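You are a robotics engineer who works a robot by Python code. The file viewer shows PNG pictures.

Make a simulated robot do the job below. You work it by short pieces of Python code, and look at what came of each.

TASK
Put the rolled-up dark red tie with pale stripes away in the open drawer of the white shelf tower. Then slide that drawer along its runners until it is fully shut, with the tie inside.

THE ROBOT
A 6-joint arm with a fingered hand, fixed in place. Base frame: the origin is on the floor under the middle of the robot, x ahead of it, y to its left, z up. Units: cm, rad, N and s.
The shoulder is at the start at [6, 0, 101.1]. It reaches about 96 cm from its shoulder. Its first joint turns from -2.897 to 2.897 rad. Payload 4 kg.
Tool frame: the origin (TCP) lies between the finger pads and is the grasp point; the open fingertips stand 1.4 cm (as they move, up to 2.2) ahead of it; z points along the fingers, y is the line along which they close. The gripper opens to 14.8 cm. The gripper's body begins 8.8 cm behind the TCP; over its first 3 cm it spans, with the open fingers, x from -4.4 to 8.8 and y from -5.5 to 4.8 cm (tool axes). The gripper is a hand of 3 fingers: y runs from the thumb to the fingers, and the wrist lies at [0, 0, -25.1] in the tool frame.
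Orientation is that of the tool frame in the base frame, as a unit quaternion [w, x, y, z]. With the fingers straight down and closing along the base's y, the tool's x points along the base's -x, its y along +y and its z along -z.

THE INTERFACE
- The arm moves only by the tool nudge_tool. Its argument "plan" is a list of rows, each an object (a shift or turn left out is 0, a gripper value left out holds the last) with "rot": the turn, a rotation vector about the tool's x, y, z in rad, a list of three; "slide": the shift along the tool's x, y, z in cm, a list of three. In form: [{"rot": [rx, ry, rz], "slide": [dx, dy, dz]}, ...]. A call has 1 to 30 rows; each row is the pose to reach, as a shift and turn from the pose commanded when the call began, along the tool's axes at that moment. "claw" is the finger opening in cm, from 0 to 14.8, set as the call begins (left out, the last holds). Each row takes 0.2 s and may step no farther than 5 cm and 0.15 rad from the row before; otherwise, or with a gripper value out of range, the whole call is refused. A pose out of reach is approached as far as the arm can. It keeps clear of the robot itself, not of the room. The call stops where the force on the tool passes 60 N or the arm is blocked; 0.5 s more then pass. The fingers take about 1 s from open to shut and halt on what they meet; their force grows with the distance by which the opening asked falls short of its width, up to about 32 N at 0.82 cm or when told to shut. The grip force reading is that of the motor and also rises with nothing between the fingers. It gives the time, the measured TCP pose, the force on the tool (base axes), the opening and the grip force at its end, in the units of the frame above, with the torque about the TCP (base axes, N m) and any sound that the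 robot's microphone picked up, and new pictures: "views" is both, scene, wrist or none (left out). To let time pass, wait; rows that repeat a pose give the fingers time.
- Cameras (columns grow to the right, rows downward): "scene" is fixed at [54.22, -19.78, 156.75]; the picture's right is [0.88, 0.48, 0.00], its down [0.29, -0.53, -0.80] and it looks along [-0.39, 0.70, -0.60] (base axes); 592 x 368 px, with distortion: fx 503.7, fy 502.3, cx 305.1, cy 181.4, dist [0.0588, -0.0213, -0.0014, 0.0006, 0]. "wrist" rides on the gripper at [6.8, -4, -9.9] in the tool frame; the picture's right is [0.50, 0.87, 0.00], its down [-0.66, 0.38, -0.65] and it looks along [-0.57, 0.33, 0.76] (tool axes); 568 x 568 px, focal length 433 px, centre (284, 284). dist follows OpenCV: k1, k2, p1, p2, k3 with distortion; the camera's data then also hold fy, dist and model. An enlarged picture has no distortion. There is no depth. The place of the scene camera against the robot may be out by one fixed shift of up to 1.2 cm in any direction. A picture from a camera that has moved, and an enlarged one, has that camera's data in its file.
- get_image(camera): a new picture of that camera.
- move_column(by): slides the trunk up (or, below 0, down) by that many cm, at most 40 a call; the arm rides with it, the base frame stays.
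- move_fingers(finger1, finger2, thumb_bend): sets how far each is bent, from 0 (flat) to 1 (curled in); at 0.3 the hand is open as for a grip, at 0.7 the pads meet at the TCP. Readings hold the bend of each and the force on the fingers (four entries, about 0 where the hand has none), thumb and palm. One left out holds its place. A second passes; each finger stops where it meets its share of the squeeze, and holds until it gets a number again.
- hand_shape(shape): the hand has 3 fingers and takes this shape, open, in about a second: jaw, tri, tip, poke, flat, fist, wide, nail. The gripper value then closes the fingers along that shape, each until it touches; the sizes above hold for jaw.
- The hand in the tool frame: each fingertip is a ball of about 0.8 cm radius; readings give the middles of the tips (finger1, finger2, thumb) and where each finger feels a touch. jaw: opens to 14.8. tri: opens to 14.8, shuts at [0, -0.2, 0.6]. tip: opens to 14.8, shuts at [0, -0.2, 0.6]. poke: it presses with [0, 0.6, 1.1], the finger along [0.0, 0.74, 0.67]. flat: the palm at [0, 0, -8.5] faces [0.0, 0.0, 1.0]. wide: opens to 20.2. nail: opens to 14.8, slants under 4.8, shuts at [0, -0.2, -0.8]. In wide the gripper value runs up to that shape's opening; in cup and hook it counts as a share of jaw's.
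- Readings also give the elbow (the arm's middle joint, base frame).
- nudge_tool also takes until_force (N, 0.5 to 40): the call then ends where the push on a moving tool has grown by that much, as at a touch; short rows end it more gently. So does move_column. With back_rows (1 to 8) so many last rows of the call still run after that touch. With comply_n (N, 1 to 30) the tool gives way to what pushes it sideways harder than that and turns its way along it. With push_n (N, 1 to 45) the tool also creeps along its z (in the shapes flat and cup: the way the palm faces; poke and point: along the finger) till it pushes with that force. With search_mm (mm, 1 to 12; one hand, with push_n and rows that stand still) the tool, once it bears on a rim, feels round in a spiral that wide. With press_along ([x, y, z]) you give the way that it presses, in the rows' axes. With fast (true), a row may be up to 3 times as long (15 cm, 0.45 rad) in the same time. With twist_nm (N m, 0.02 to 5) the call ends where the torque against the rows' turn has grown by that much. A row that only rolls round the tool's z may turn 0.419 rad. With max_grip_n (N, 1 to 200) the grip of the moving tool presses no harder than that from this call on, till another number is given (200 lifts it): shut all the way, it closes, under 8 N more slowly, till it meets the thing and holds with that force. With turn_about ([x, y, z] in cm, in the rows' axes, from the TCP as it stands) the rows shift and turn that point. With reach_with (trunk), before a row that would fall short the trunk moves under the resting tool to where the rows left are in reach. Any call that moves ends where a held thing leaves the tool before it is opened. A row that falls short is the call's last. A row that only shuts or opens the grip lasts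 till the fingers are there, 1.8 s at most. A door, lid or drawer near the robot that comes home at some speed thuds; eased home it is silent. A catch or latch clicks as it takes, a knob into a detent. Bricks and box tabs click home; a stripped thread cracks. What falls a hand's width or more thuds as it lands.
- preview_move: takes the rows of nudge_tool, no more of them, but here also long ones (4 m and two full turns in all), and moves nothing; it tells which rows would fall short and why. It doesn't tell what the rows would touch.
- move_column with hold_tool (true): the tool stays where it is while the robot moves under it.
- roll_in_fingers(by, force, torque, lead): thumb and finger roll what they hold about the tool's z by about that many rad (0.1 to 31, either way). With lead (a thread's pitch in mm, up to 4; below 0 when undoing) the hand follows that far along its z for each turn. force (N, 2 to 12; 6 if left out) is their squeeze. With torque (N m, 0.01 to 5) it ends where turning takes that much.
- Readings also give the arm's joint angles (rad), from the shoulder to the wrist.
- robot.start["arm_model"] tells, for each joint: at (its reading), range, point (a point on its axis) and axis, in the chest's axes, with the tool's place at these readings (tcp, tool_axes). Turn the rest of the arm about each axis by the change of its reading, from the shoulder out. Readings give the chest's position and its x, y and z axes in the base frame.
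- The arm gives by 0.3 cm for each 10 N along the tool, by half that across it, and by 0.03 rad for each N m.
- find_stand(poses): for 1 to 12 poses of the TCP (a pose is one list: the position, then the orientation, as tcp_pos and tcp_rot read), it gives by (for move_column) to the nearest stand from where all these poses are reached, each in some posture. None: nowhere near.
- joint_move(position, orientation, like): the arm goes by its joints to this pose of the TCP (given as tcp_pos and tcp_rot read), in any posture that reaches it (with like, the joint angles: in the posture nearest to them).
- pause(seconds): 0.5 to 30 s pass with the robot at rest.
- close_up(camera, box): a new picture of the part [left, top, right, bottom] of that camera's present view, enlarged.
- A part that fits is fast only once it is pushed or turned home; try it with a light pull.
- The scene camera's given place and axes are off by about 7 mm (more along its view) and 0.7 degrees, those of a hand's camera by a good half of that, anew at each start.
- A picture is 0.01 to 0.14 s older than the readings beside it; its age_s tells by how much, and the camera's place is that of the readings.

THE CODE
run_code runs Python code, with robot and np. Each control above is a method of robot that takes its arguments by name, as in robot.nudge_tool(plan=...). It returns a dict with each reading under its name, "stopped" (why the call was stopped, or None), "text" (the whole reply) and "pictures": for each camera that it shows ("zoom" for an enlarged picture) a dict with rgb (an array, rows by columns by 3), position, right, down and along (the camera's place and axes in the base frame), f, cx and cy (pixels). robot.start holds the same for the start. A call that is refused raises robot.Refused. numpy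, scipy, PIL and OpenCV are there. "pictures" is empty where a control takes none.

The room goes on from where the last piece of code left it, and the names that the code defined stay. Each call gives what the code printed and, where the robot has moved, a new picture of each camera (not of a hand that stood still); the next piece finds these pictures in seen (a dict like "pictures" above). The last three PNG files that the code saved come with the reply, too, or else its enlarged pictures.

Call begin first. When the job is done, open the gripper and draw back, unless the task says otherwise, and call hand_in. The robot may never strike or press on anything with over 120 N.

Request:
begin()

```text
The code runs in /workdir/runs/start0.
clock: 0.0
tcp_pos: [20.1, 44.91, 126.44]
tcp_rot: [0.0, -0.001, 1.0, 0.0]
force: [-0.1, 0.2, 0.7]
torque: [0.0, 0.01, -0.02]
gripper_width: 14.78
grip_force: 0.1
shape: jaw
bend: [0.3, 0.3, 0.3]
finger forces: [0.0, 0.0, 0.0, 0.0, 0.0, 0.1]
fingertips: [[7.05, 4.12, 0.57], [-7.07, 4.11, 0.6], [0.02, -8.2, 0.56]]
joint angles: [-1.264, 0.442, 0.0, 0.695, -1.127, 2.677, -1.435]
elbow: [12.11, 19.13, 135.12]
trunk travel left (down, up): [-44.2, 14.8]
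chest position: [0.05, 0.16, 101.14]
chest axes: [[1.0, 0.0002, 0.0002], [-0.0002, 1.0, -0.0013], [-0.0002, 0.0013, 1.0]]
at 0 s; pictures: scene, wrist
```

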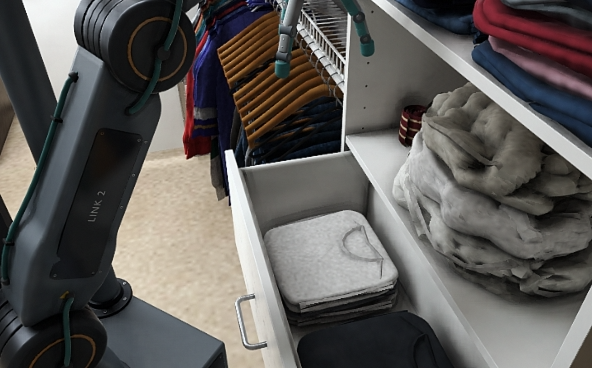

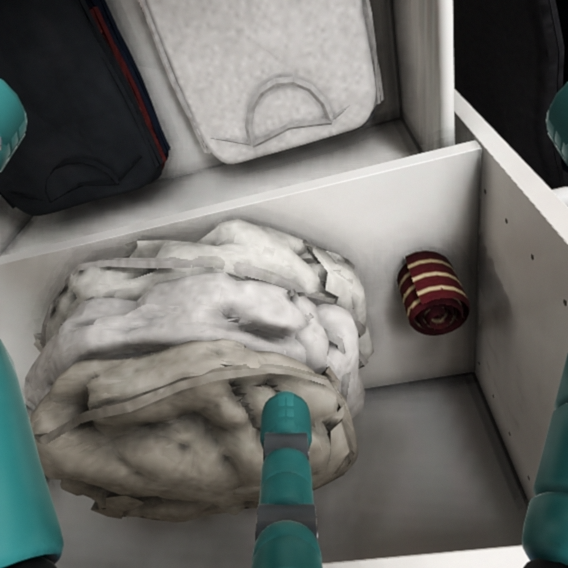

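```python
import json
s=robot.start
for k,v in s.items():
    if k=='pictures':
        for c,p in v.items():
            print(c,{a:(b if a!='rgb' else b.shape) for a,b in p.items()})
    else: print(k,v)
from PIL import Image
for c in ['scene','wrist']:
    im=Image.fromarray(s['pictures'][c]['rgb']); im.resize((im.width*2,im.height*2),Image.LANCZOS).save(c+'0.png')
```

```text
stopped None
text clock: 0.0
tcp_pos: [20.1, 44.91, 126.44]
tcp_rot: [0.0, -0.001, 1.0, 0.0]
force: [-0.1, 0.2, 0.7]
torque: [0.0, 0.01, -0.02]
gripper_width: 14.78
grip_force: 0.1
shape: jaw
bend: [0.3, 0.3, 0.3]
finger forces: [0.0, 0.0, 0.0, 0.0, 0.0, 0.1]
fingertips: [[7.05, 4.12, 0.57], [-7.07, 4.11, 0.6], [0.02, -8.2, 0.56]]
joint angles: [-1.264, 0.442, 0.0, 0.695, -1.127, 2.677, -1.435]
elbow: [12.11, 19.13, 135.12]
trunk travel left (down, up): [-44.2, 14.8]
chest position: [0.05, 0.16, 101.14]
chest axes: [[1.0, 0.0002, 0.0002], [-0.0002, 1.0, -0.0013], [-0.0002, 0.0013, 1.0]]
clock 0.0
tcp_pos [20.1, 44.91, 126.44]
tcp_rot [0.0, -0.001, 1.0, 0.0]
force [-0.1, 0.2, 0.7]
torque [0.0, 0.01, -0.02]
gripper_width 14.78
grip_force 0.1
shape jaw
bend [0.3, 0.3, 0.3]
finger forces [0.0, 0.0, 0.0, 0.0, 0.0, 0.1]
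fingertips [[7.05, 4.12, 0.57], [-7.07, 4.11, 0.6], [0.02, -8.2, 0.56]]
joint angles [-1.264, 0.442, 0.0, 0.695, -1.127, 2.677, -1.435]
elbow [12.11, 19.13, 135.12]
trunk travel left (down, up) [-44.2, 14.8]
chest position [0.05, 0.16, 101.14]
chest axes [[1.0, 0.0002, 0.0002], [-0.0002, 1.0, -0.0013], [-0.0002, 0.0013, 1.0]]
scene {'position': array([ 54.22, -19.78, 156.75]), 'right': array([0.8753, 0.4835, 0.    ]), 'down': array([ 0.2917, -0.5281, -0.7975]), 'along': array([-0.3856,  0.6981, -0.6033]), 'f': 503.7, 'cx': 305.1, 'cy': 181.4, 'fy': 502.3, 'dist': array([ 0.0588, -0.0213, -0.0014,  0.0006,  0.    ]), 'model': 'radial', 'age_s': 0.119, 'rgb': (368, 592, 3)}
wrist {'position': array([ 13.09,  41.06, 136.23]), 'right': array([-0.4988,  0.8667,  0.0009]), 'down': array([0.6563, 0.3771, 0.6535]), 'along': array([ 0.5661,  0.3265, -0.757 ]), 'f': 433.2, 'cx': 284.0, 'cy': 284.0, 'age_s': 0.042, 'rgb': (568, 568, 3)}
arm_model {'at': [-1.26362, 0.44174, 0.0, 0.69412, -1.12731, 2.67681, -1.43431], 'range': [[-2.86234, 2.86234], [-1.46608, 2.05949], [0.0, 0.0], [0.03491, 2.56563], [-2.86234, 2.86234], [-2.86234, 2.86234], [-3.00197, 3.00197]], 'point': [[6.02, -0.11, -16.55], [6.02, -0.13, 0.05], [7.55, 4.65, 10.69], [12.13, 19.04, 33.92], [14.39, 26.15, 41.54], [20.2, 44.47, 50.5], [20.2, 44.49, 43.5]], 'axis': [[-0.0002, 0.0013, -1.0], [-0.9532, 0.3024, 0.0006], [0.0, 0.0, 0.0], [-0.9532, 0.3024, 0.0006], [0.2743, 0.8639, 0.4225], [-0.1175, 0.8595, -0.4974], [-0.0012, 0.0031, -1.0]], 'slides': [False, False, False, False, False, False, False], 'tcp': [20.18, 44.55, 25.43], 'tool_axes': [[-1.0, 0.001, 0.0012], [0.001, 1.0, 0.0031], [-0.0012, 0.0031, -1.0]]}
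at 0 s; pictures: scene0.png, wrist0.png
```

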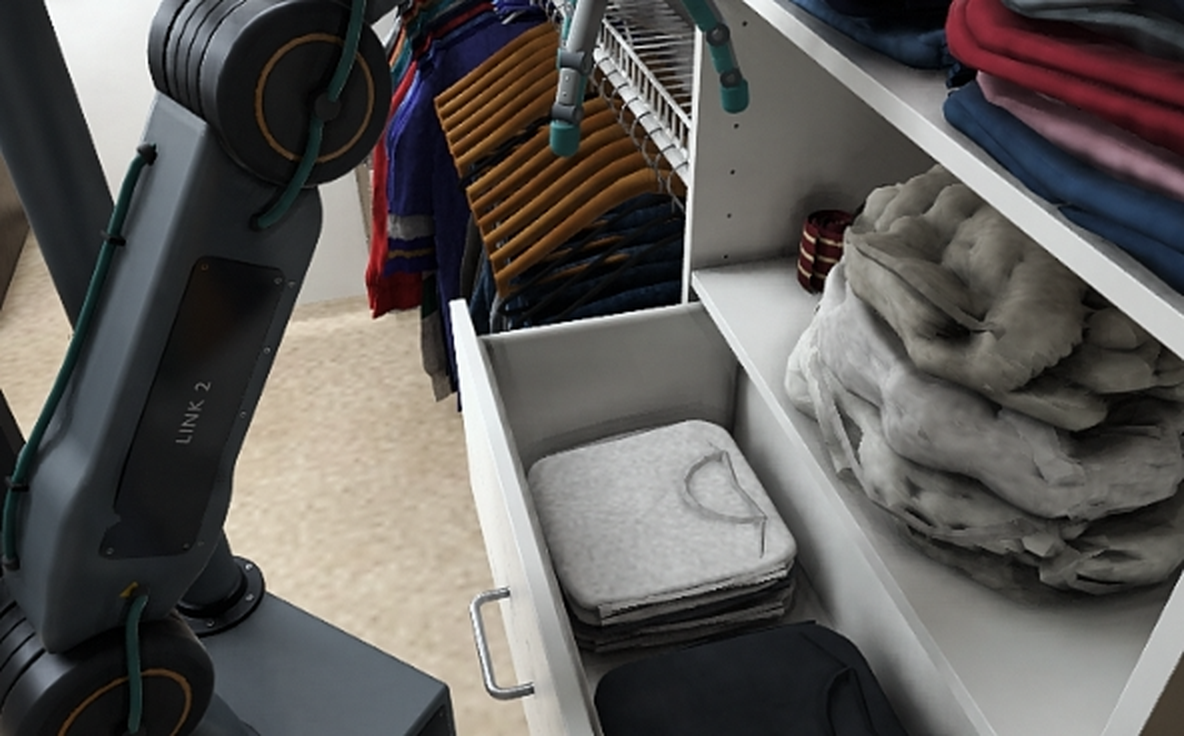

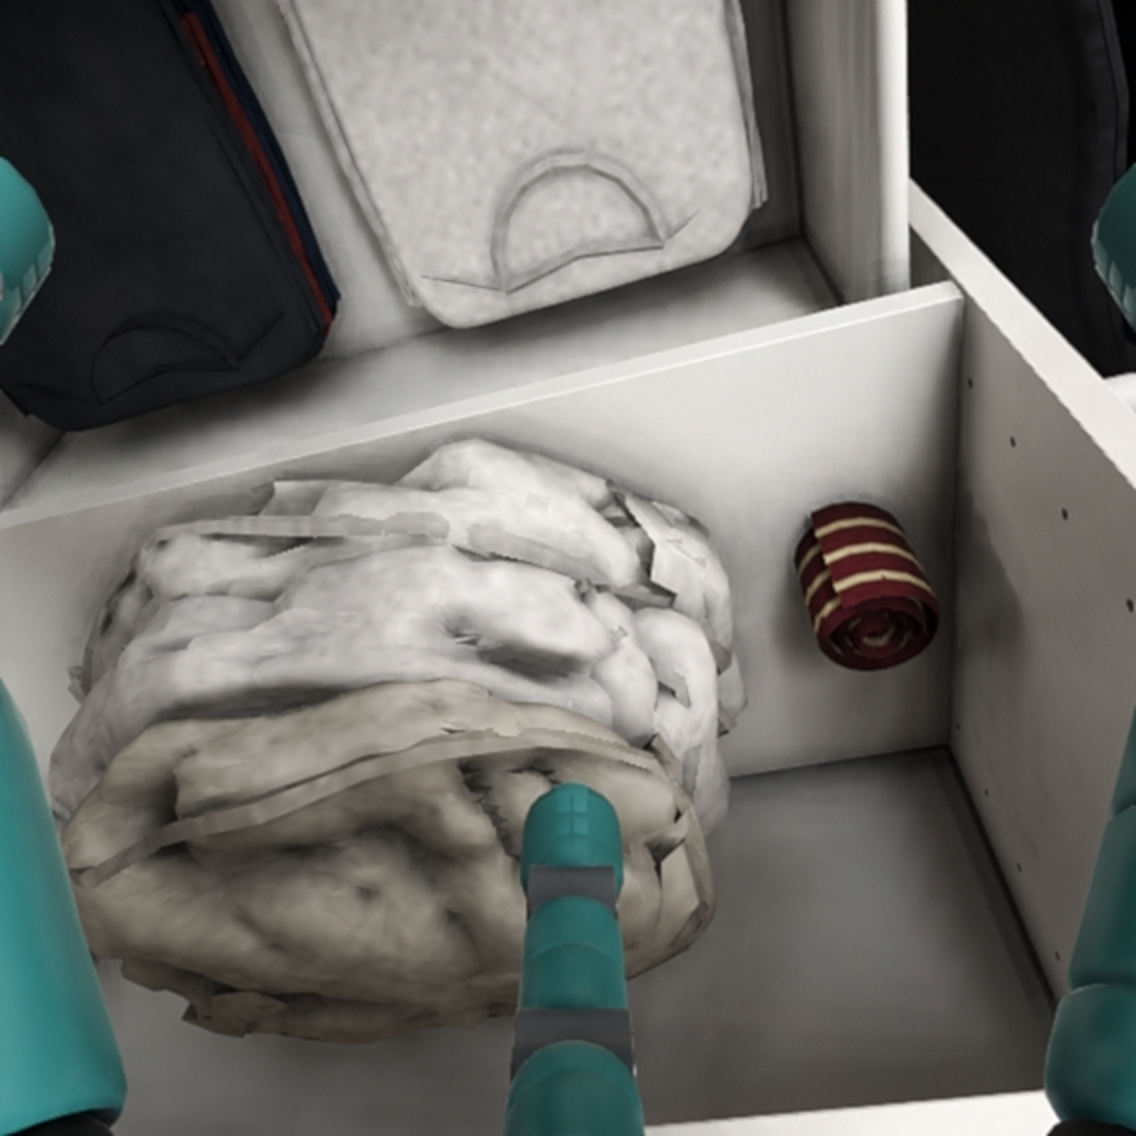

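```python
import cv2
from scipy.spatial.transform import Rotation as Rot
def ray(p,u,v):
    if 'dist' in p and p.get('dist') is not None:
        K=np.array([[p['f'],0,p['cx']],[0,p.get('fy',p['f']),p['cy']],[0,0,1]])
        x,y=cv2.undistortPoints(np.array([[[u,v]]],float),K,np.array(p['dist']))[0,0]
    else:
        x=(u-p['cx'])/p['f']; y=(v-p['cy'])/p.get('fy',p['f'])
    d=x*np.array(p['right'])+y*np.array(p['down'])+np.array(p['along'])
    return np.array(p['position'],float), d/np.linalg.norm(d)
def tri(*obs):
    A=np.zeros((3,3));b=np.zeros(3);rs=[]
    for p,u,v in obs:
        o,d=ray(p,u,v);M=np.eye(3)-np.outer(d,d);A+=M;b+=M@o;rs.append((o,M))
    X=np.linalg.solve(A,b)
    return X.round(2),[round(float(np.linalg.norm(M@(X-o))),2) for o,M in rs]
def onplane(p,u,v,z,n=(0,0,1)):
    o,d=ray(p,u,v);n=np.array(n,float);t=(z-o@n)/(d@n);return (o+t*d).round(2)
def proj(p,X):
    X=np.atleast_2d(np.array(X,float))-np.array(p['position'])
    c=np.stack([X@p['right'],X@p['down'],X@p['along']],1)
    K=np.array([[p['f'],0,p['cx']],[0,p.get('fy',p['f']),p['cy']],[0,0,1]])
    d=np.array(p['dist']) if p.get('dist') is not None else np.zeros(5)
    return cv2.projectPoints(c,np.zeros(3),np.zeros(3),K,d)[0][:,0]
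S0=s['pictures']['scene'];W0=s['pictures']['wrist']
print('shelf corner',tri((S0,347,136.5),(W0,481,146)))
print('tie top',tri((S0,414.5,109),(W0,439,316)))
print('collar apex',tri((S0,343,242),(W0,290,78)))
print('collar l',tri((S0,361.5,226.5),(W0,331,123)))
print('collar r',tri((S0,382,260),(W0,252,145)))
print('hole',tri((S0,364.5,107.5),(W0,485,191.5)))
print('hole',tri((S0,366,86),(W0,506.5,220.5)))
print('hole',tri((S0,367.5,63),(W0,532.5,257)))
z=robot.close_up(camera='scene',box=[330,60,470,180])
z=robot.close_up(camera='wrist',box=[370,220,510,360])
```

```text
shelf corner (array([ 18.07,  63.69, 100.08]), [0.14, 0.14])
tie top (array([ 30.49,  67.57, 108.06]), [0.07, 0.07])
collar apex (array([25.01, 48.75, 85.18]), [0.13, 0.13])
collar l (array([26.6 , 55.22, 85.15]), [0.23, 0.23])
collar r (array([33.85, 48.5 , 84.78]), [0.13, 0.13])
hole (array([ 20.47,  63.6 , 106.86]), [1.36, 1.36])
hole (array([ 20.41,  63.51, 111.4 ]), [1.5, 1.5])
hole (array([ 20.36,  63.42, 115.93]), [1.65, 1.65])
at 0 s; pictures: 002_zoom.png, 003_zoom.png
```

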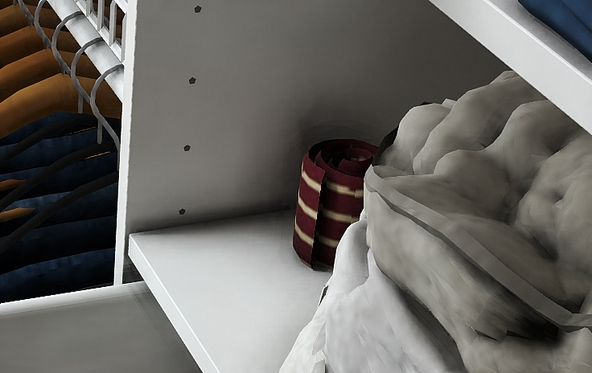

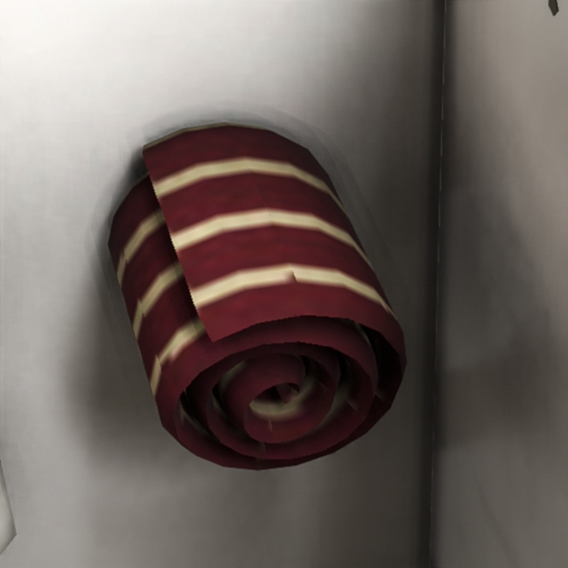

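```python
for nm,p,u,v in [('shelf front L',W0,481,146),('shelf front mid',W0,240,205),('shelf front R',W0,0,266),('back L',W0,474,373),('back R',W0,365,388),('S front L',S0,347,136.5),('S front R',S0,496,367),('S wall',S0,398,128.5),
  ('tie bot',W0,426,251),('tie bot l',W0,397,276),('tie bot S',S0,406,145.5)]:
    print(nm,onplane(p,u,v,100.1))
for nm,u,v in [('top l',409,310),('top r',470,308),('top far',437,335),('top near',440,298),('c',439,317)]:
    print(nm,onplane(W0,u,v,108))
print('hole',tri((S0,364.5,107.5),(W0,506.5,220.5)))
print('hole',tri((S0,366,86),(W0,532.5,257)))
print('hole',tri((S0,367.5,63),(W0,565,302)))
print('hole',tri((S0,363.2,128),(W0,485,191.5)))
```

```text
shelf front L [ 17.97  63.55 100.1 ]
shelf front mid [ 33.59  48.06 100.1 ]
shelf front R [ 52.95  29.21 100.1 ]
back L [ 41.08  86.58 100.1 ]
back R [ 51.05  75.93 100.1 ]
S front L [ 18.14  63.84 100.1 ]
S front R [ 57.25  23.68 100.1 ]
S wall [ 26.39  72.06 100.1 ]
tie bot [ 28.89  67.13 100.1 ]
tie bot l [ 33.01  66.7  100.1 ]
tie bot S [ 30.22  66.49 100.1 ]
top l [ 31.25  64.64 108.  ]
top r [ 28.31  69.26 108.  ]
top far [ 32.49  69.18 108.  ]
top near [ 28.74  66.04 108.  ]
c [ 30.57  67.63 108.  ]
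hole (array([ 20.59,  66.11, 106.51]), [0.07, 0.07])
hole (array([ 20.57,  66.07, 111.35]), [0.03, 0.03])
hole (array([ 20.53,  65.96, 116.21]), [0.05, 0.05])
hole (array([ 20.65,  66.15, 101.64]), [0.07, 0.07])
at 0 s; pictures: none, as the robot has not moved
```

```python
O=np.array([18.0,63.65,0]); A=np.array([1,-1,0])/2**.5; B=np.array([1,1,0])/2**.5; Z=np.array([0,0,1.])
def T(X): 
    X=np.array(X,float)-O; return np.array([X@A,X@B,X@Z]).round(2)
def Wd(a,b,z): return O+a*A+b*B+z*Z
def Dv(a,b,z): return a*A+b*B+z*Z
def onb(p,u,v,b): return T(onplane(p,u,v,O@B+b,B))
def ona(p,u,v,a): return T(onplane(p,u,v,O@A+a,A))
def onz(p,u,v,z): return T(onplane(p,u,v,z))
print('upper shelf lower edge',onb(S0,373,0,0),onb(S0,592,176,0))
print('upper shelf upper edge',onb(S0,389,0,0),onb(S0,592,149,0))
print('upper in wrist',onb(W0,352,562,0),onb(W0,520,546,0))
print('right wall',onb(S0,552,367,0),onb(S0,592,286,0))
print('drawer side top', ona(S0,241,168,1.5),ona(S0,348,151,1.5))
print('drawer front top', ona(S0,225,150,-1),ona(S0,232,150,-1))
print('drawer back bottom corner',T(tri((S0,366,222),(W0,402,118))[0]),tri((S0,366,222),(W0,402,118))[1])
print('robot',T([6,0,101]),'tcp',T(s['tcp_pos']),'elbow',T(s['elbow']), 'cam',T(S0['position']))
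print('pile', onz(W0,373,352,103),onz(W0,365,290,103),onz(W0,235,220,103),onz(W0,356,450,122))
z=robot.close_up(camera='scene',box=[200,120,440,368])
z=robot.close_up(camera='scene',box=[340,0,592,250])
```

```text
upper shelf lower edge [  8.16   0.   130.79] [ 57.52   0.   130.63]
upper shelf upper edge [ 14.07   0.   132.56] [ 56.5   -0.   132.75]
upper in wrist [ 14.96  -0.   130.48] [  8.71   0.   130.45]
right wall [ 61.96  -0.   108.86] [ 61.9    0.   121.39]
drawer side top [  1.5  -22.88  97.54] [1.500e+00 4.000e-02 9.744e+01]
drawer front top [ -1.   -25.41 100.76] [ -1.   -24.02 100.51]
drawer back bottom corner [ 2.52  5.37 76.88] [0.05, 0.05]
robot [ 36.52 -53.49 101.  ] tcp [ 14.74 -11.77 126.44] elbow [ 27.32 -35.65 135.12] cam [ 84.61 -33.38 156.75]
pile [ 12.61  21.15 103.  ] [ 12.13  11.21 103.  ] [ 22.22  -0.23 103.  ] [ 14.88   7.37 122.  ]
at 0 s; pictures: 004_zoom.png, 005_zoom.png
```

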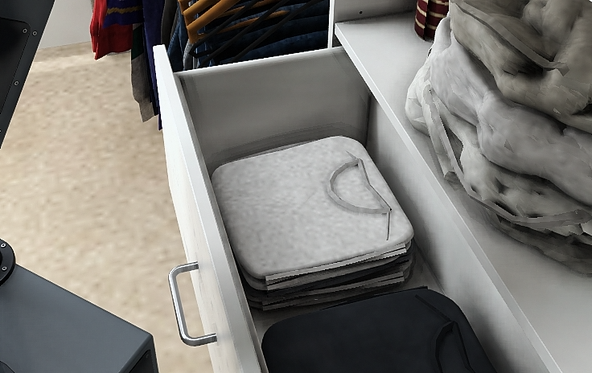

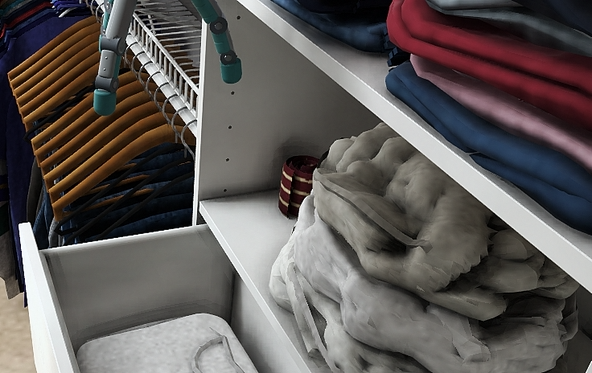

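```python
def q2R(q): return Rot.from_quat([q[1],q[2],q[3],q[0]])
def R2q(R): q=R.as_quat(); return [float(q[3]),float(q[0]),float(q[1]),float(q[2])]
last=s
def upd(r):
    global last
    last=r; return r
def show(r):
    R=q2R(r['tcp_rot']).as_matrix()
    tw=lambda v: np.round([v@A,v@B,v[2]],2)
    print('t',r['clock'],'stop',r['stopped'],'tcp',T(r['tcp_pos']),'x',tw(R[:,0]),'y',tw(R[:,1]),'z',tw(R[:,2]))
    print('  F',tw(np.array(r['force'])),'tq',tw(np.array(r['torque'])),'w',r['gripper_width'],'gf',r['grip_force'],'ff',r['finger forces'],'elbow',T(r['elbow']),'q',r['joint angles'])
    for l in r['text'].split('\n'):
        if any(k in l.lower() for k in ['sound','heard','touch','short','thud','click']): print('  >>',l)
def ori(tilt,roll=0,yaw=0):
    # tilt (deg) of fingers from straight down toward +b; roll about tool z; yaw about vertical
    R0=np.stack([-B,-A,-Z],1)
    assert np.linalg.det(R0)>0
    return Rot.from_rotvec(Z*np.radians(yaw))*Rot.from_rotvec(A*np.radians(tilt))*Rot.from_matrix(R0)*Rot.from_rotvec([0,0,np.radians(roll)])
def rows(way,step=3.0,rstep=0.1,r=None):
    r=r or last
    p0=np.array(r['tcp_pos'],float);R0=q2R(r['tcp_rot'])
    out=[];pp=p0;RR=R0
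    for p,R in way:
        p=Wd(*p) if p is not None else pp; R=R if R is not None else RR
        dv=(RR.inv()*R).as_rotvec()
        n=max(1,int(np.ceil(max(np.linalg.norm(p-pp)/step,np.linalg.norm(dv)/rstep))))
        for i in range(1,n+1):
            pi=pp+(p-pp)*i/n;Ri=RR*Rot.from_rotvec(dv*i/n)
            out.append({'slide':[float(x) for x in R0.inv().apply(pi-p0)],'rot':[float(x) for x in (R0.inv()*Ri).as_rotvec()]})
        pp,RR=p,R
    return out
def go(way,step=3.0,rstep=0.1,**k):
    r=upd(robot.nudge_tool(plan=rows(way,step,rstep),**k));show(r);return r
print(np.round(ori(45).as_matrix().T@np.stack([A,B,Z],1),2))
print(robot.preview_move(plan=rows([((12,-10,116),ori(45)),((6.1,0,116),None),((6.1,11.7,104.5),None)],5,0.15))['text'])
```

```text
[[ 0.   -0.71 -0.71]
 [-1.    0.    0.  ]
 [ 0.    0.71 -0.71]]
every row is in reach
fingertips at the last pose, as now bent (base frame): [[24.5, 67.1, 99.1], [31.7, 74.2, 109.1], [36.8, 61.9, 104.1]]
at 0 s; pictures: scene, wrist
```

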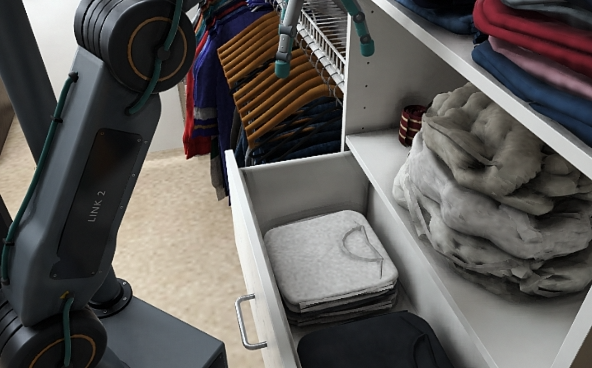

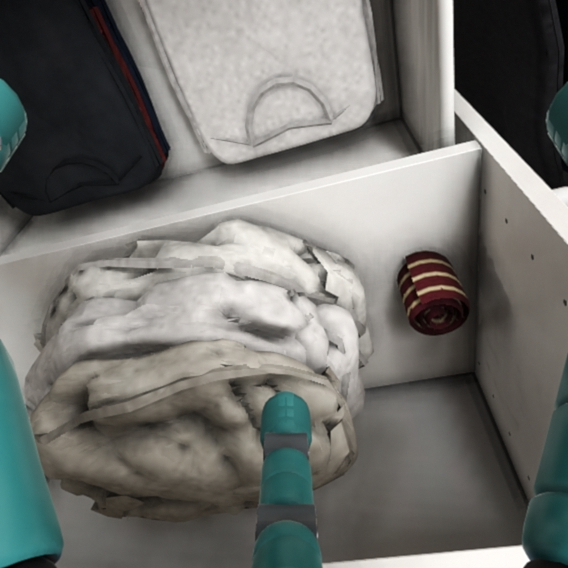

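```python
r=go([((12,-11,110),ori(45))],claw=8.0)
print(r['fingertips'],r['bend'])
```

```text
t 3.6 stop None tcp [ 12.11 -11.13 109.82] x [-0.   -0.71 -0.71] y [-1.  0. -0.] z [ 0.    0.71 -0.71]
  F [0.14 0.71 0.  ] tq [ 0.04 -0.01 -0.03] w 7.88 gf 0.0 ff [0.1, 0.1, 0.0, 0.0, 0.0, 0.0] elbow [ 32.36 -49.46 139.99] q [-1.569, 0.049, 0.0, 2.046, -1.148, 0.775, -0.328]
[[4.1, 2.4, 0.62], [-4.15, 2.47, 0.6], [0.0, -4.78, 0.57]] [0.49, 0.49, 0.49]
at 4 s; pictures: scene, wrist
```

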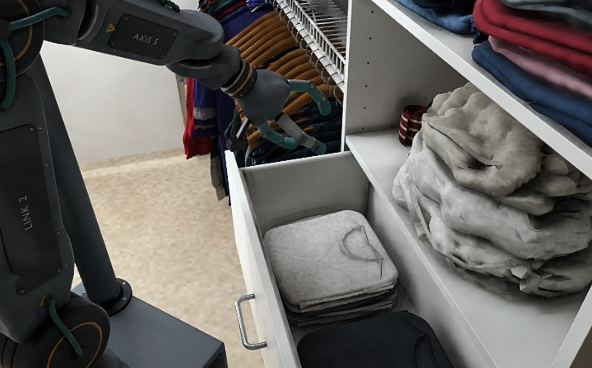

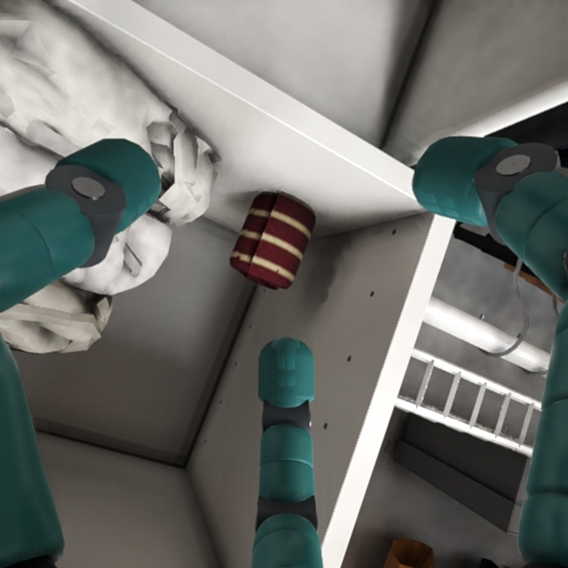

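```python
W1=seen['wrist'];S1=seen['scene']
print(T(W1['position']))
z1=robot.close_up(camera='scene',box=[150,20,350,170])['pictures']['zoom']
z2=robot.close_up(camera='wrist',box=[205,170,345,310])['pictures']['zoom']
for a,b in [((506.5,220.5),(372,294)),((532.5,257),(349,358.5)),((565,302),(325,425.5)),((485,191.5),(394,232))]:
    X,e=tri((W0,*a),(W1,*b));print(T(X),e)
```

```text
[ 15.89 -23.06 112.16]
[  0.11   3.59 106.41] [0.06, 0.06]
[  0.12   3.6  111.27] [0.06, 0.06]
[  0.16   3.53 116.08] [0.07, 0.07]
[  0.12   3.64 101.54] [0.04, 0.04]
at 4 s; pictures: 010_zoom.png, 011_zoom.png
```

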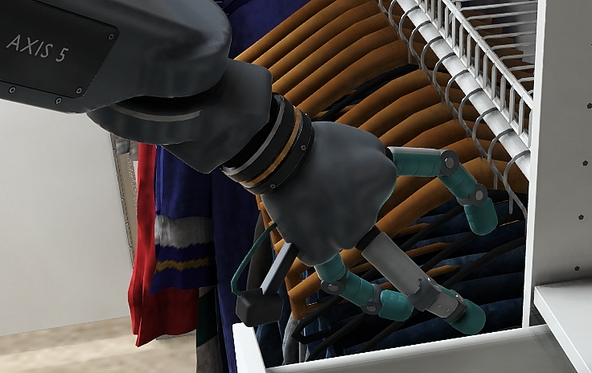

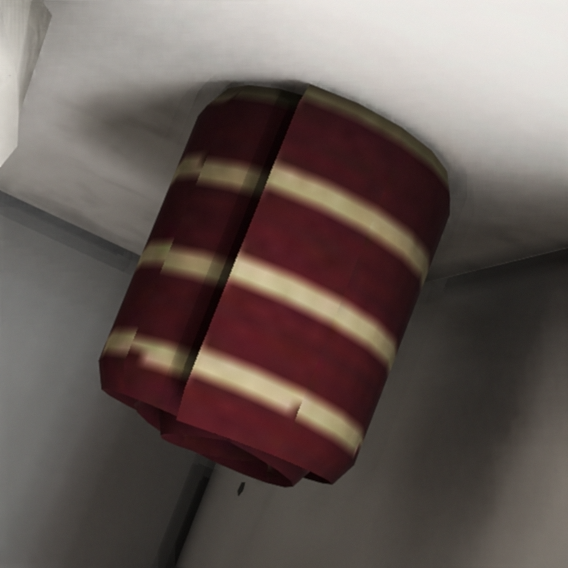

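```python
k=140/568
print('flap bottom',T(tri((W0,370+143*k,220+147*k),(z2,307,84))[0]))
print('flap top',T(tri((W0,370+213*k,220+340*k),(z2,178,420))[0]))
# silhouette tangents
def line2(p,u,v):
    o,d=ray(p,u,v);o=T(o)[:2];d=np.array([d@A,d@B]);d/=np.linalg.norm(d);return o,np.array([-d[1],d[0]])
Ls=[line2(z2,150,245),line2(z2,405,340),line2(z2,104,360),line2(z2,449,200),line2(W0,370+130*k,220+320*k),line2(W0,370+370*k,220+262*k)]
M=[];y=[]
for o,n in Ls:
    sg=np.sign((np.array([6.1,11.7])-o)@n);n=n*sg;M.append([n[0],n[1],-1]);y.append(o@n)
sol=np.linalg.lstsq(np.array(M),np.array(y),rcond=None)[0];print(sol,np.array(M)@sol-y)
Rt=q2R(last['tcp_rot']);pt=np.array(last['tcp_pos'])
def tool(X): return Rt.inv().apply(X-pt).round(2)
n=Rt.apply([0.5,0.866,0])
for nm,u,v in [('tip',483,220),('dist',476,194),('mid',450,162),('base',392,160),('midout',455,150)]:
    X=tool(onplane(z1,u,v,pt@n,n));print(nm,X,np.hypot(X[0],X[1]))
n=Rt.apply([0,1,0])
for nm,u,v in [('fl top',280,97),('fl bot',237,186),('wr top',268,68),('wr bot',200,172),('body top',365,130),('j top',228,20),('j bot',90,115)]:
    X=tool(onplane(z1,u,v,pt@n,n));print(nm,X)
```

```text
flap bottom [  7.5   10.   100.48]
flap top [  7.46   9.85 107.77]
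[ 5.50844683 13.8084784   2.96936395] [-0.00443282  0.0772423  -0.02148258 -0.12360387  0.02607734  0.04619963]
tip [-4.46  2.58 -0.09] 5.152475133370369
dist [-5.49  3.17 -1.63] 6.339479473900046
mid [-6.01  3.47 -4.76] 6.939812677587199
base [-3.83  2.21 -8.85] 4.421877429327955
midout [-6.8   3.93 -4.86] 7.853973516634748
fl top [ -2.94  -0.   -18.61]
fl bot [  3.26   0.   -16.9 ]
wr top [ -3.88  -0.   -20.38]
wr bot [ 3.910e+00  1.000e-02 -1.936e+01]
body top [ -4.65   0.   -12.87]
j top [ -4.63  -0.   -24.11]
j bot [  4.94   0.   -26.8 ]
at 4 s; pictures: none, as the robot has not moved
```

```python
for u,v in [(217,160),(207,210),(172,232),(160,275),(112,310),(100,345)]:
    print([tuple(onb(W1,u,v,b)[[0,2]]) for b in (4,8,12,16)])
r=go([((8.0,-3,115),ori(45))])
W2=seen['wrist'] if False else robot.get_image(camera='wrist')['pictures']['wrist']
print(T(W2['position']))
Image.fromarray(W2['rgb']).resize((1136,1136),Image.LANCZOS).save('w2.png')
```

```text
[(np.float64(13.65), np.float64(102.75)), (np.float64(13.33), np.float64(101.36)), (np.float64(12.99), np.float64(99.97)), (np.float64(12.66), np.float64(98.57))]
[(np.float64(13.02), np.float64(105.94)), (np.float64(12.6), np.float64(105.02)), (np.float64(12.17), np.float64(104.1)), (np.float64(11.75), np.float64(103.18))]
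[(np.float64(14.43), np.float64(108.11)), (np.float64(14.22), np.float64(107.51)), (np.float64(14.01), np.float64(106.91)), (np.float64(13.79), np.float64(106.31))]
[(np.float64(14.09), np.float64(110.8)), (np.float64(13.82), np.float64(110.6)), (np.float64(13.56), np.float64(110.4)), (np.float64(13.29), np.float64(110.2))]
[(np.float64(15.79), np.float64(113.72)), (np.float64(15.78), np.float64(113.95)), (np.float64(15.76), np.float64(114.18)), (np.float64(15.75), np.float64(114.41))]
[(np.float64(15.62), np.float64(115.82)), (np.float64(15.58), np.float64(116.36)), (np.float64(15.54), np.float64(116.9)), (np.float64(15.49), np.float64(117.44))]
t 5.0 stop None tcp [  7.95  -3.01 115.04] x [-0.   -0.71 -0.71] y [-1.  0.  0.] z [-0.    0.71 -0.71]
  F [ 0.35  0.35 -0.3 ] tq [-0.04 -0.04  0.  ] w 7.88 gf 0.0 ff [0.0, 0.0, 0.0, 0.0, 0.0, 0.1] elbow [ 28.39 -44.16 138.66] q [-1.501, 0.223, 0.0, 1.648, -0.967, 0.895, -0.677]
[ 11.82 -14.93 117.26]
at 5 s; pictures: scene, wrist, w2.png
```

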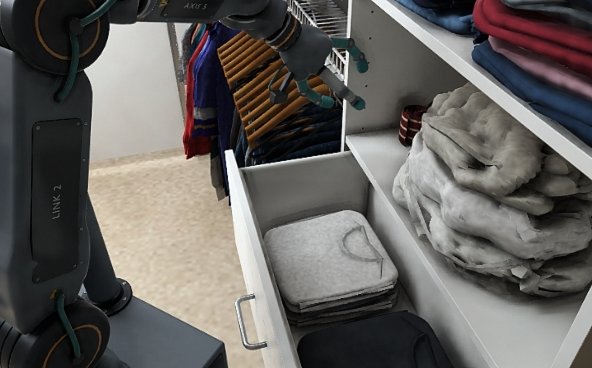

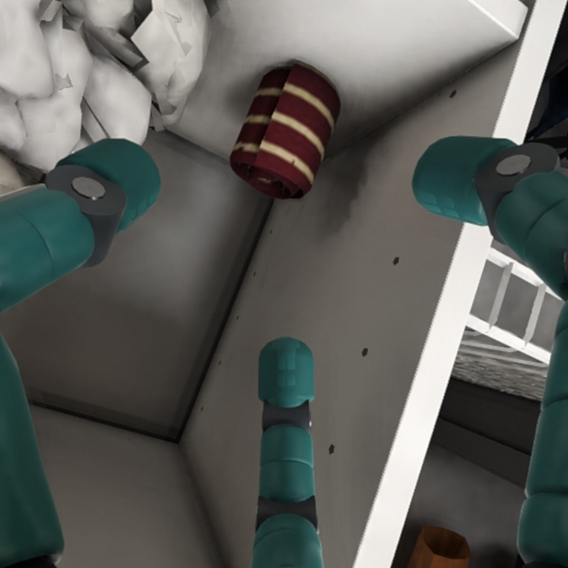

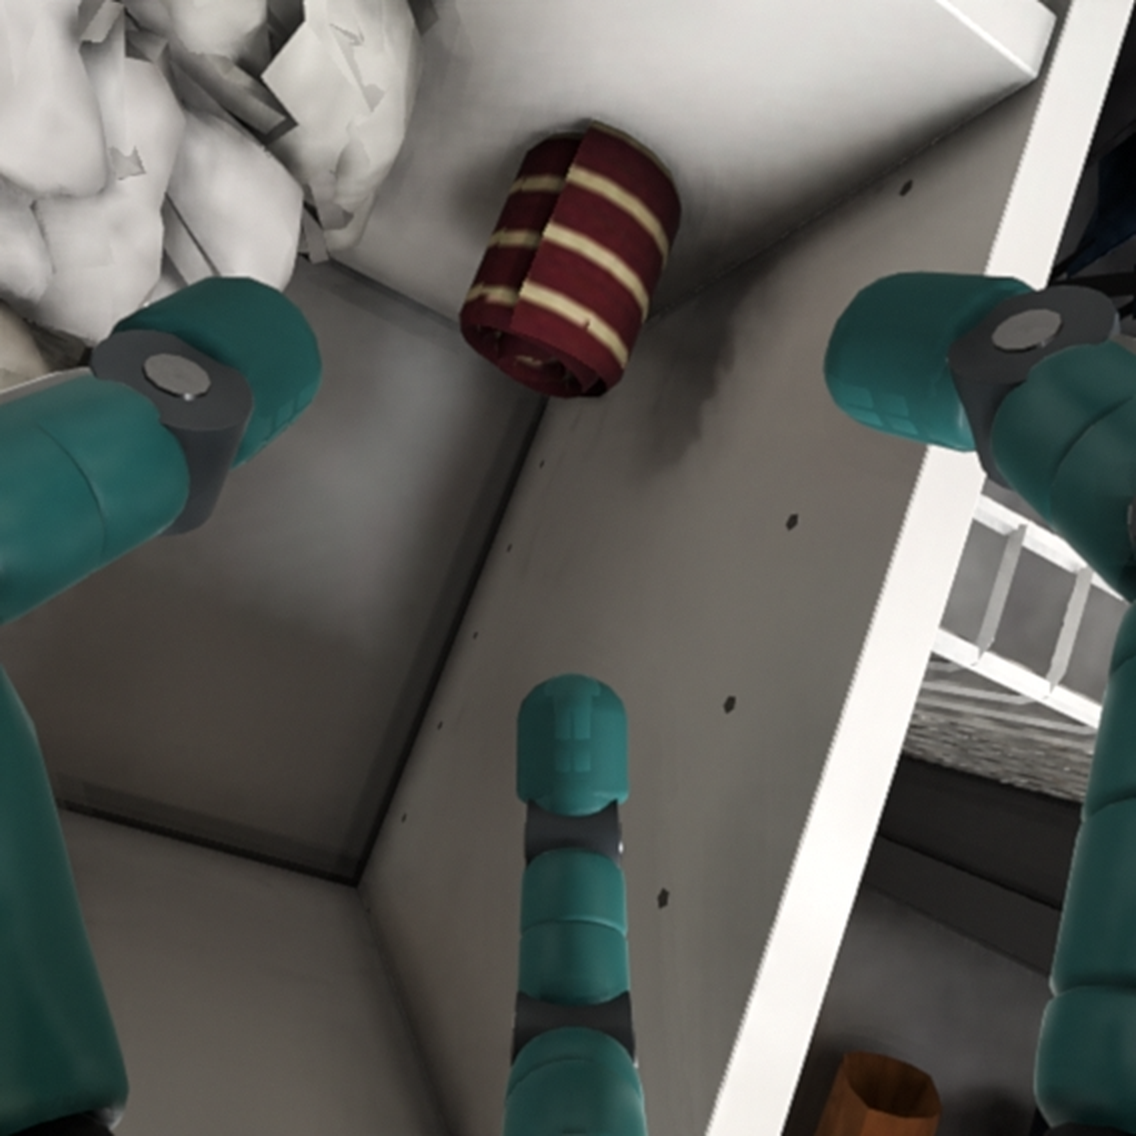

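```python
from PIL import ImageDraw
z3=robot.close_up(camera='wrist',box=[205,50,365,210])['pictures']['zoom']
z4=robot.close_up(camera='scene',box=[380,90,460,160])['pictures']['zoom']
def overlay(p,c,r,z0,z1_,name,sc=1):
    im=Image.fromarray(p['rgb']).resize((p['rgb'].shape[1]*sc,p['rgb'].shape[0]*sc),Image.LANCZOS);d=ImageDraw.Draw(im)
    for zz in (z0,z1_):
        P=[Wd(c[0]+r*np.cos(t),c[1]+r*np.sin(t),zz) for t in np.linspace(0,2*np.pi,40)]
        d.line([tuple(x*sc) for x in proj(p,P)],fill=(0,255,0))
    return im
c=(5.95,12.1)
ims=[overlay(z3,c,2.8,100.3,107.8,''),overlay(z4,c,2.8,100.3,107.8,''),overlay(z2,c,2.8,100.3,107.8,''),overlay(W0,c,2.8,100.3,107.8,'',4).crop((1480,880,2048,1448))]
M=Image.new('RGB',(1160,1136))
for i,im in enumerate(ims): M.paste(im,((i%2)*568,(i//2)*568))
M.save('ov.png')
for u,v in [(210,20),(200,80),(178,122),(152,100),(148,135)]:
    print([tuple(map(float,onb(W2,u,v,b)[[0,2]])) for b in (4,8,12,16)])
print(T(tri((W2,131,38),(W1,163,138))[0]),tri((W2,131,38),(W1,163,138))[1])
```

```text
[(12.83, 105.08), (13.03, 102.51), (13.24, 99.93), (13.46, 97.36)]
[(12.21, 107.76), (12.3, 105.75), (12.38, 103.75), (12.47, 101.74)]
[(12.35, 109.93), (12.47, 108.38), (12.58, 106.83), (12.69, 105.28)]
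[(13.63, 109.6), (14.01, 107.98), (14.4, 106.36), (14.79, 104.74)]
[(13.22, 111.04), (13.52, 109.73), (13.82, 108.41), (14.11, 107.1)]
[18.55 24.43 96.74] [0.75, 0.75]
at 5 s; pictures: ov.png
```

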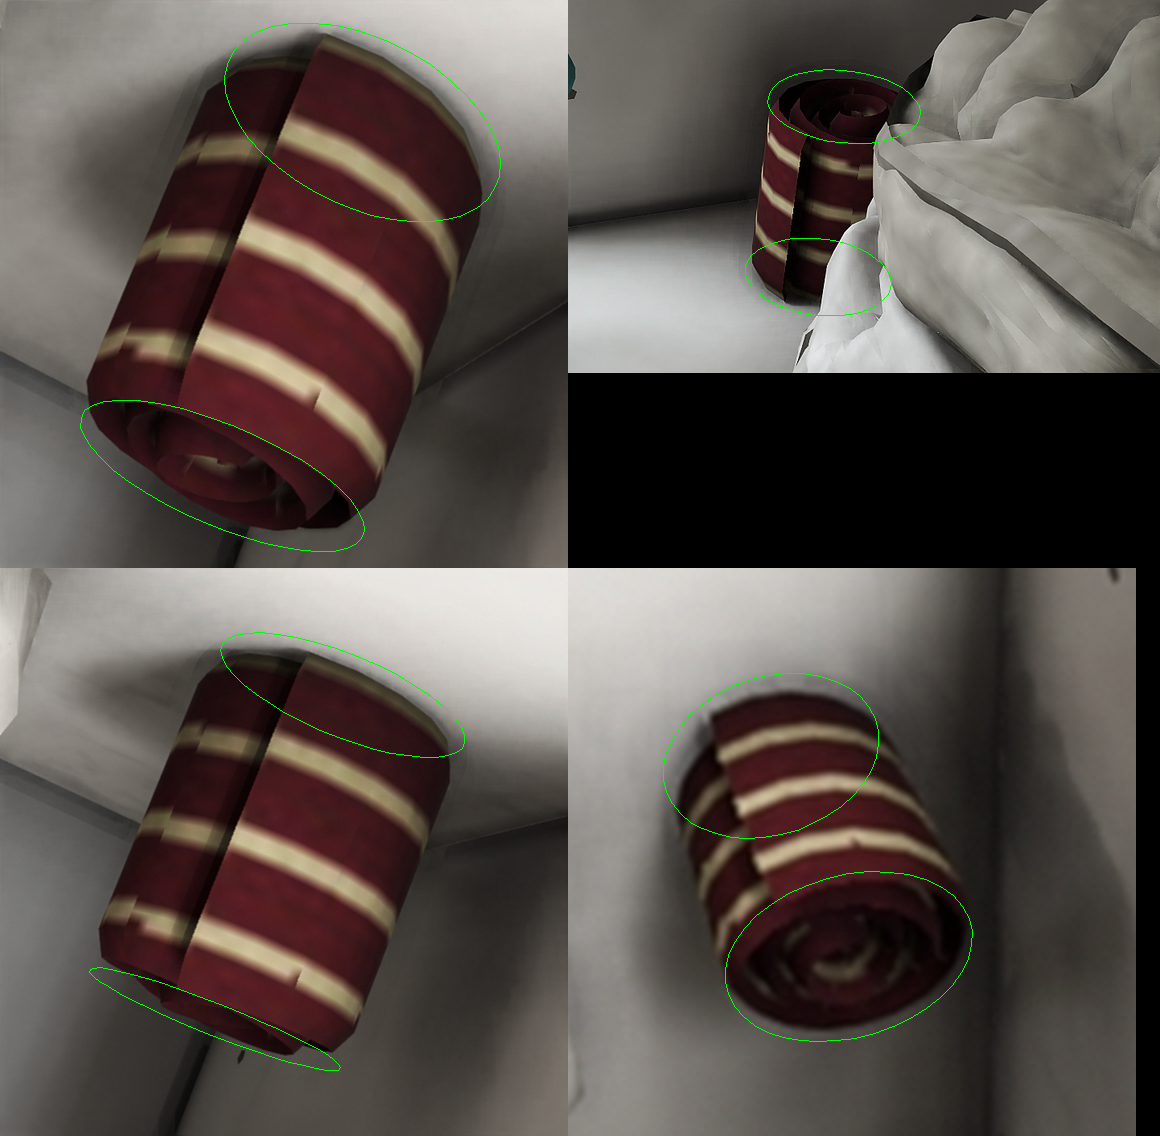

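```python
Rg=ori(44,0,4)
zt=np.array([Rg.apply([0,0,1])@v for v in (A,B,Z)])
def tcp_for(c): return np.array(c)-0.6*zt
print(tcp_for((5.3,12.1,104.3)))
r=go([((6.0,-3,108),Rg)],claw=7.9)
r=go([((5.7,5,107.5),Rg)],step=1.0,until_force=4)
print(r['fingertips'])
```

```text
[  5.32907415  11.68422027 104.73160388]
t 6.3 stop None tcp [  6.1   -3.01 108.18] x [ 0.05 -0.71 -0.7 ] y [-1.   -0.07  0.  ] z [-0.05  0.7  -0.72]
  F [-0.92  0.64 -0.6 ] tq [0.01 0.01 0.  ] w 7.88 gf 0.1 ff [0.0, 0.0, 0.1, 0.0, 0.0, 0.1] elbow [ 26.86 -42.55 137.6 ] q [-1.506, 0.288, 0.0, 1.773, -1.021, 0.688, -0.497]
t 10.0 stop None tcp [  5.83   5.18 107.44] x [ 0.06 -0.72 -0.69] y [-1.   -0.07 -0.01] z [-0.04  0.69 -0.72]
  F [-0.07  0.64  0.4 ] tq [-0.01  0.01  0.03] w 7.88 gf 0.1 ff [0.0, 0.0, 0.0, 0.0, 0.1, 0.0] elbow [ 24.56 -36.8  134.59] q [-1.405, 0.456, 0.0, 1.525, -0.881, 0.691, -0.724]
[[4.1, 2.4, 0.62], [-4.15, 2.47, 0.6], [0.0, -4.78, 0.57]]
at 10 s; pictures: scene, wrist
```

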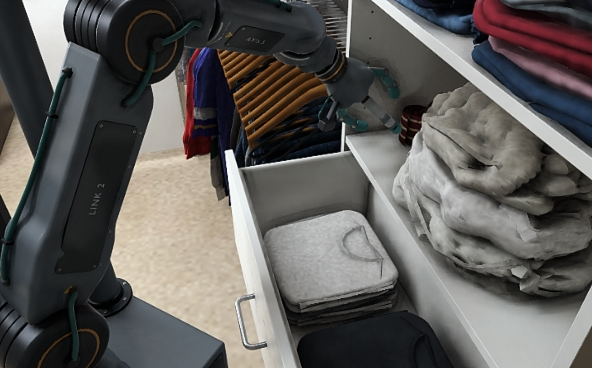

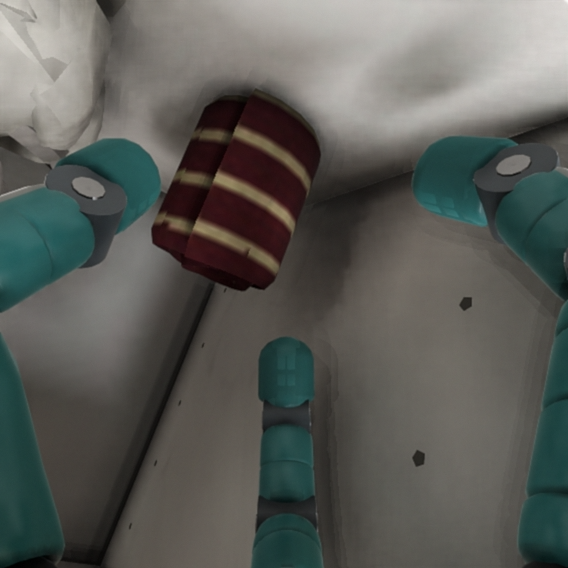

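```python
W3=seen['wrist']
im=overlay(W3,(5.95,12.15),2.75,100.3,107.6,'',2)
d=ImageDraw.Draw(im)
Rt=q2R(last['tcp_rot']);pt=np.array(last['tcp_pos'])
for f in last['fingertips']:
    u,v=proj(W3,pt+Rt.apply(f))[0]*2; d.ellipse([u-4,v-4,u+4,v+4],fill=(255,0,0))
im.save('ov.png')
print('flap top',T(tri((W0,370+213*k,220+340*k),(z2,178,420),(z3,178,403),(W3,183,258))[0]),tri((W0,370+213*k,220+340*k),(z2,178,420),(z3,178,403),(W3,183,258))[1])
print('flap bot',T(tri((W0,370+143*k,220+147*k),(z2,307,84),(z3,325,33),(W3,255,88))[0]))
print('holes',T(tri((W0,506.5,220.5),(W3,465.5,303))[0]),T(tri((W0,532.5,257),(W3,418.5,458))[0]))
z5=robot.close_up(camera='scene',box=[240,0,460,150])['pictures']['zoom']
im=Image.fromarray(z5['rgb']).resize((1184,746),Image.LANCZOS);d=ImageDraw.Draw(im)
wc=pt+Rt.apply([0,0,-25.1]);print(T(wc))
for rad in (5,7):
    P=[wc+rad*(np.cos(t)*z5['right']+np.sin(t)*z5['down']) for t in np.linspace(0,6.29,40)]
    d.line([tuple(x*2) for x in proj(z5,P)],fill=(0,255,0))
im.save('ov2.png')
```

```text
flap top [  7.54   9.81 107.78] [0.13, 0.01, 0.11, 0.05]
flap bot [  7.54   9.99 100.42]
holes [4.0000e-02 3.6600e+00 1.0632e+02] [7.0000e-02 3.6100e+00 1.1124e+02]
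[  6.95 -12.13 125.58]
at 10 s; pictures: ov.png, ov2.png
```

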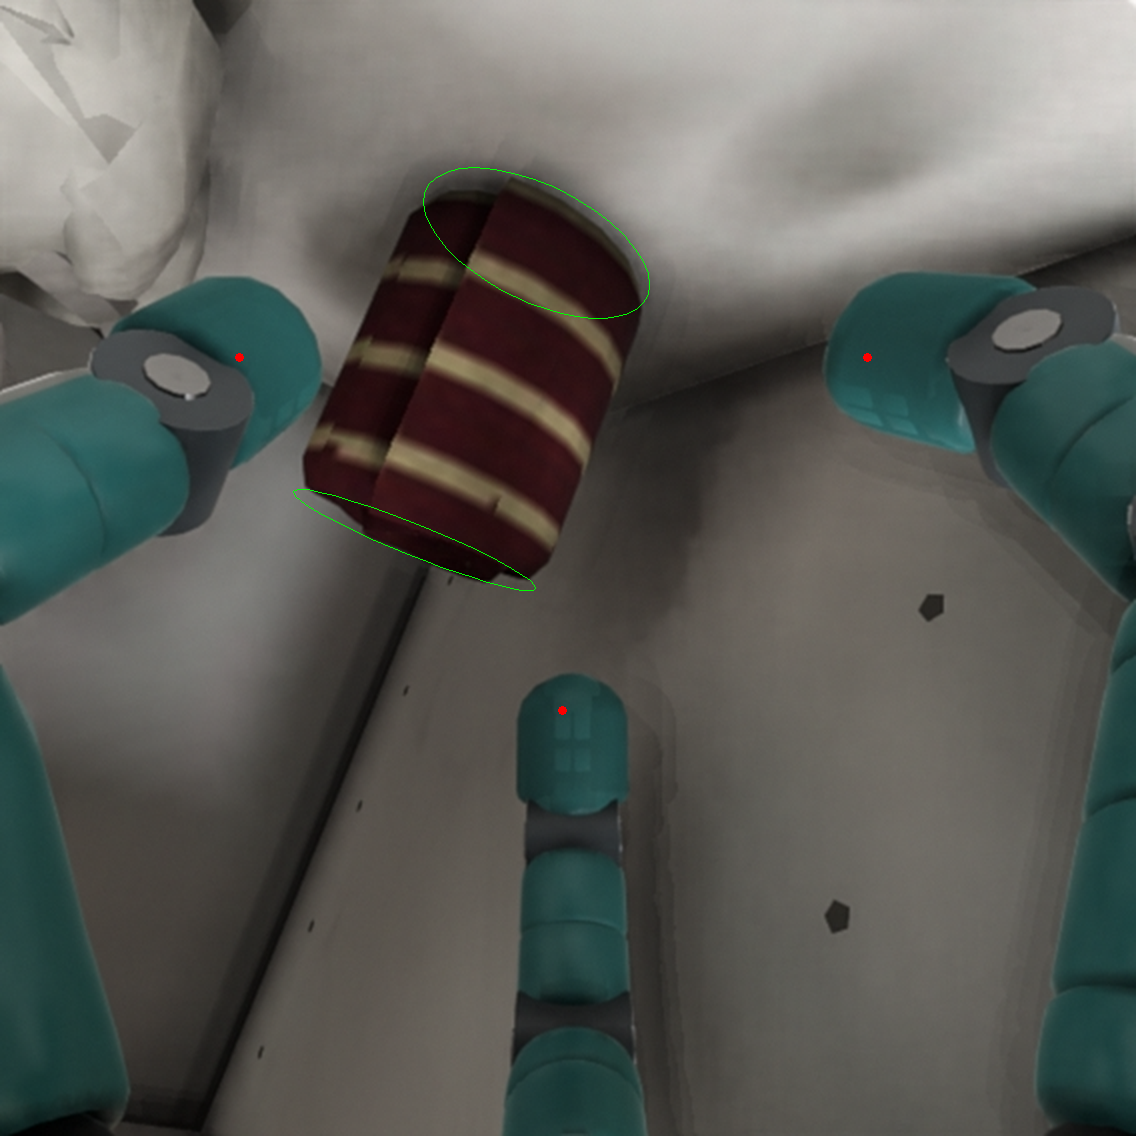

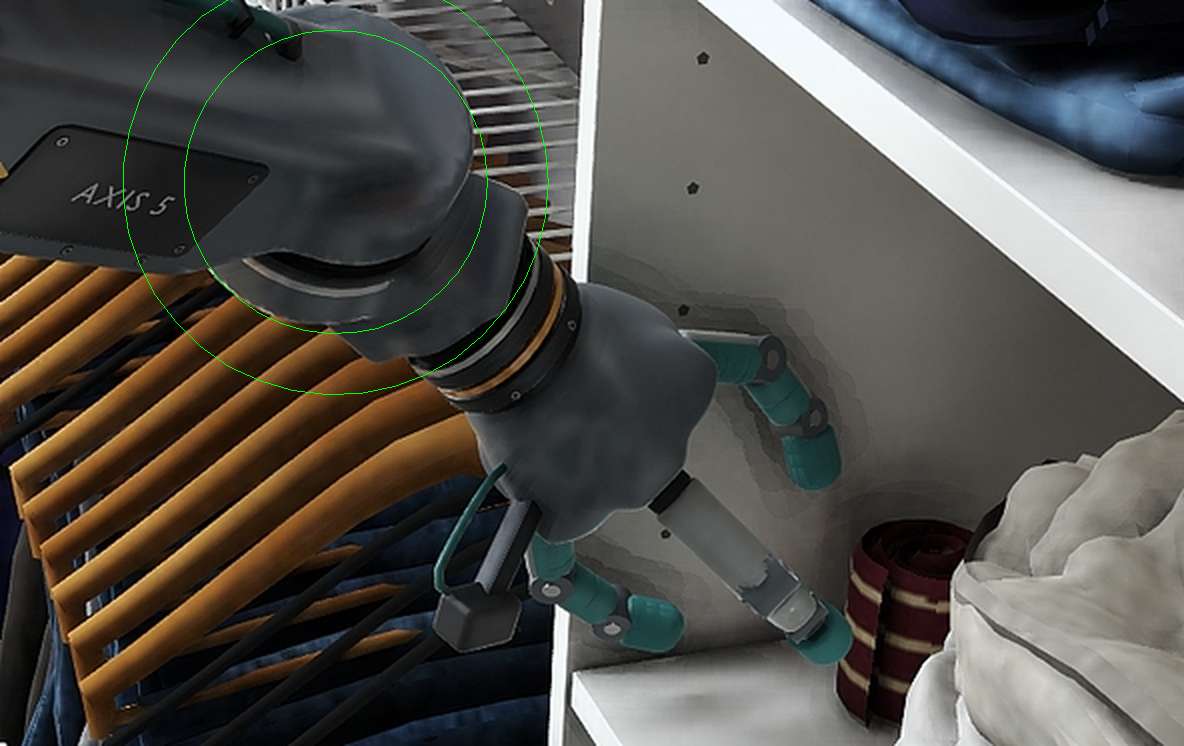

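```python
r=go([((5.45,11.7,107.2),Rg)],step=0.7,until_force=3)
```

```text
t 13.1 stop None tcp [  5.47  11.67 107.25] x [ 0.05 -0.72 -0.69] y [-1.   -0.07  0.  ] z [-0.05  0.69 -0.72]
  F [ 0.28 -0.42  0.3 ] tq [-0.02 -0.01  0.02] w 7.88 gf 0.0 ff [0.0, 0.0, 0.0, 0.0, 0.0, 0.1] elbow [ 23.36 -32.1  130.82] q [-1.342, 0.6, 0.0, 1.279, -0.763, 0.74, -0.922]
at 13 s; pictures: scene, wrist
```

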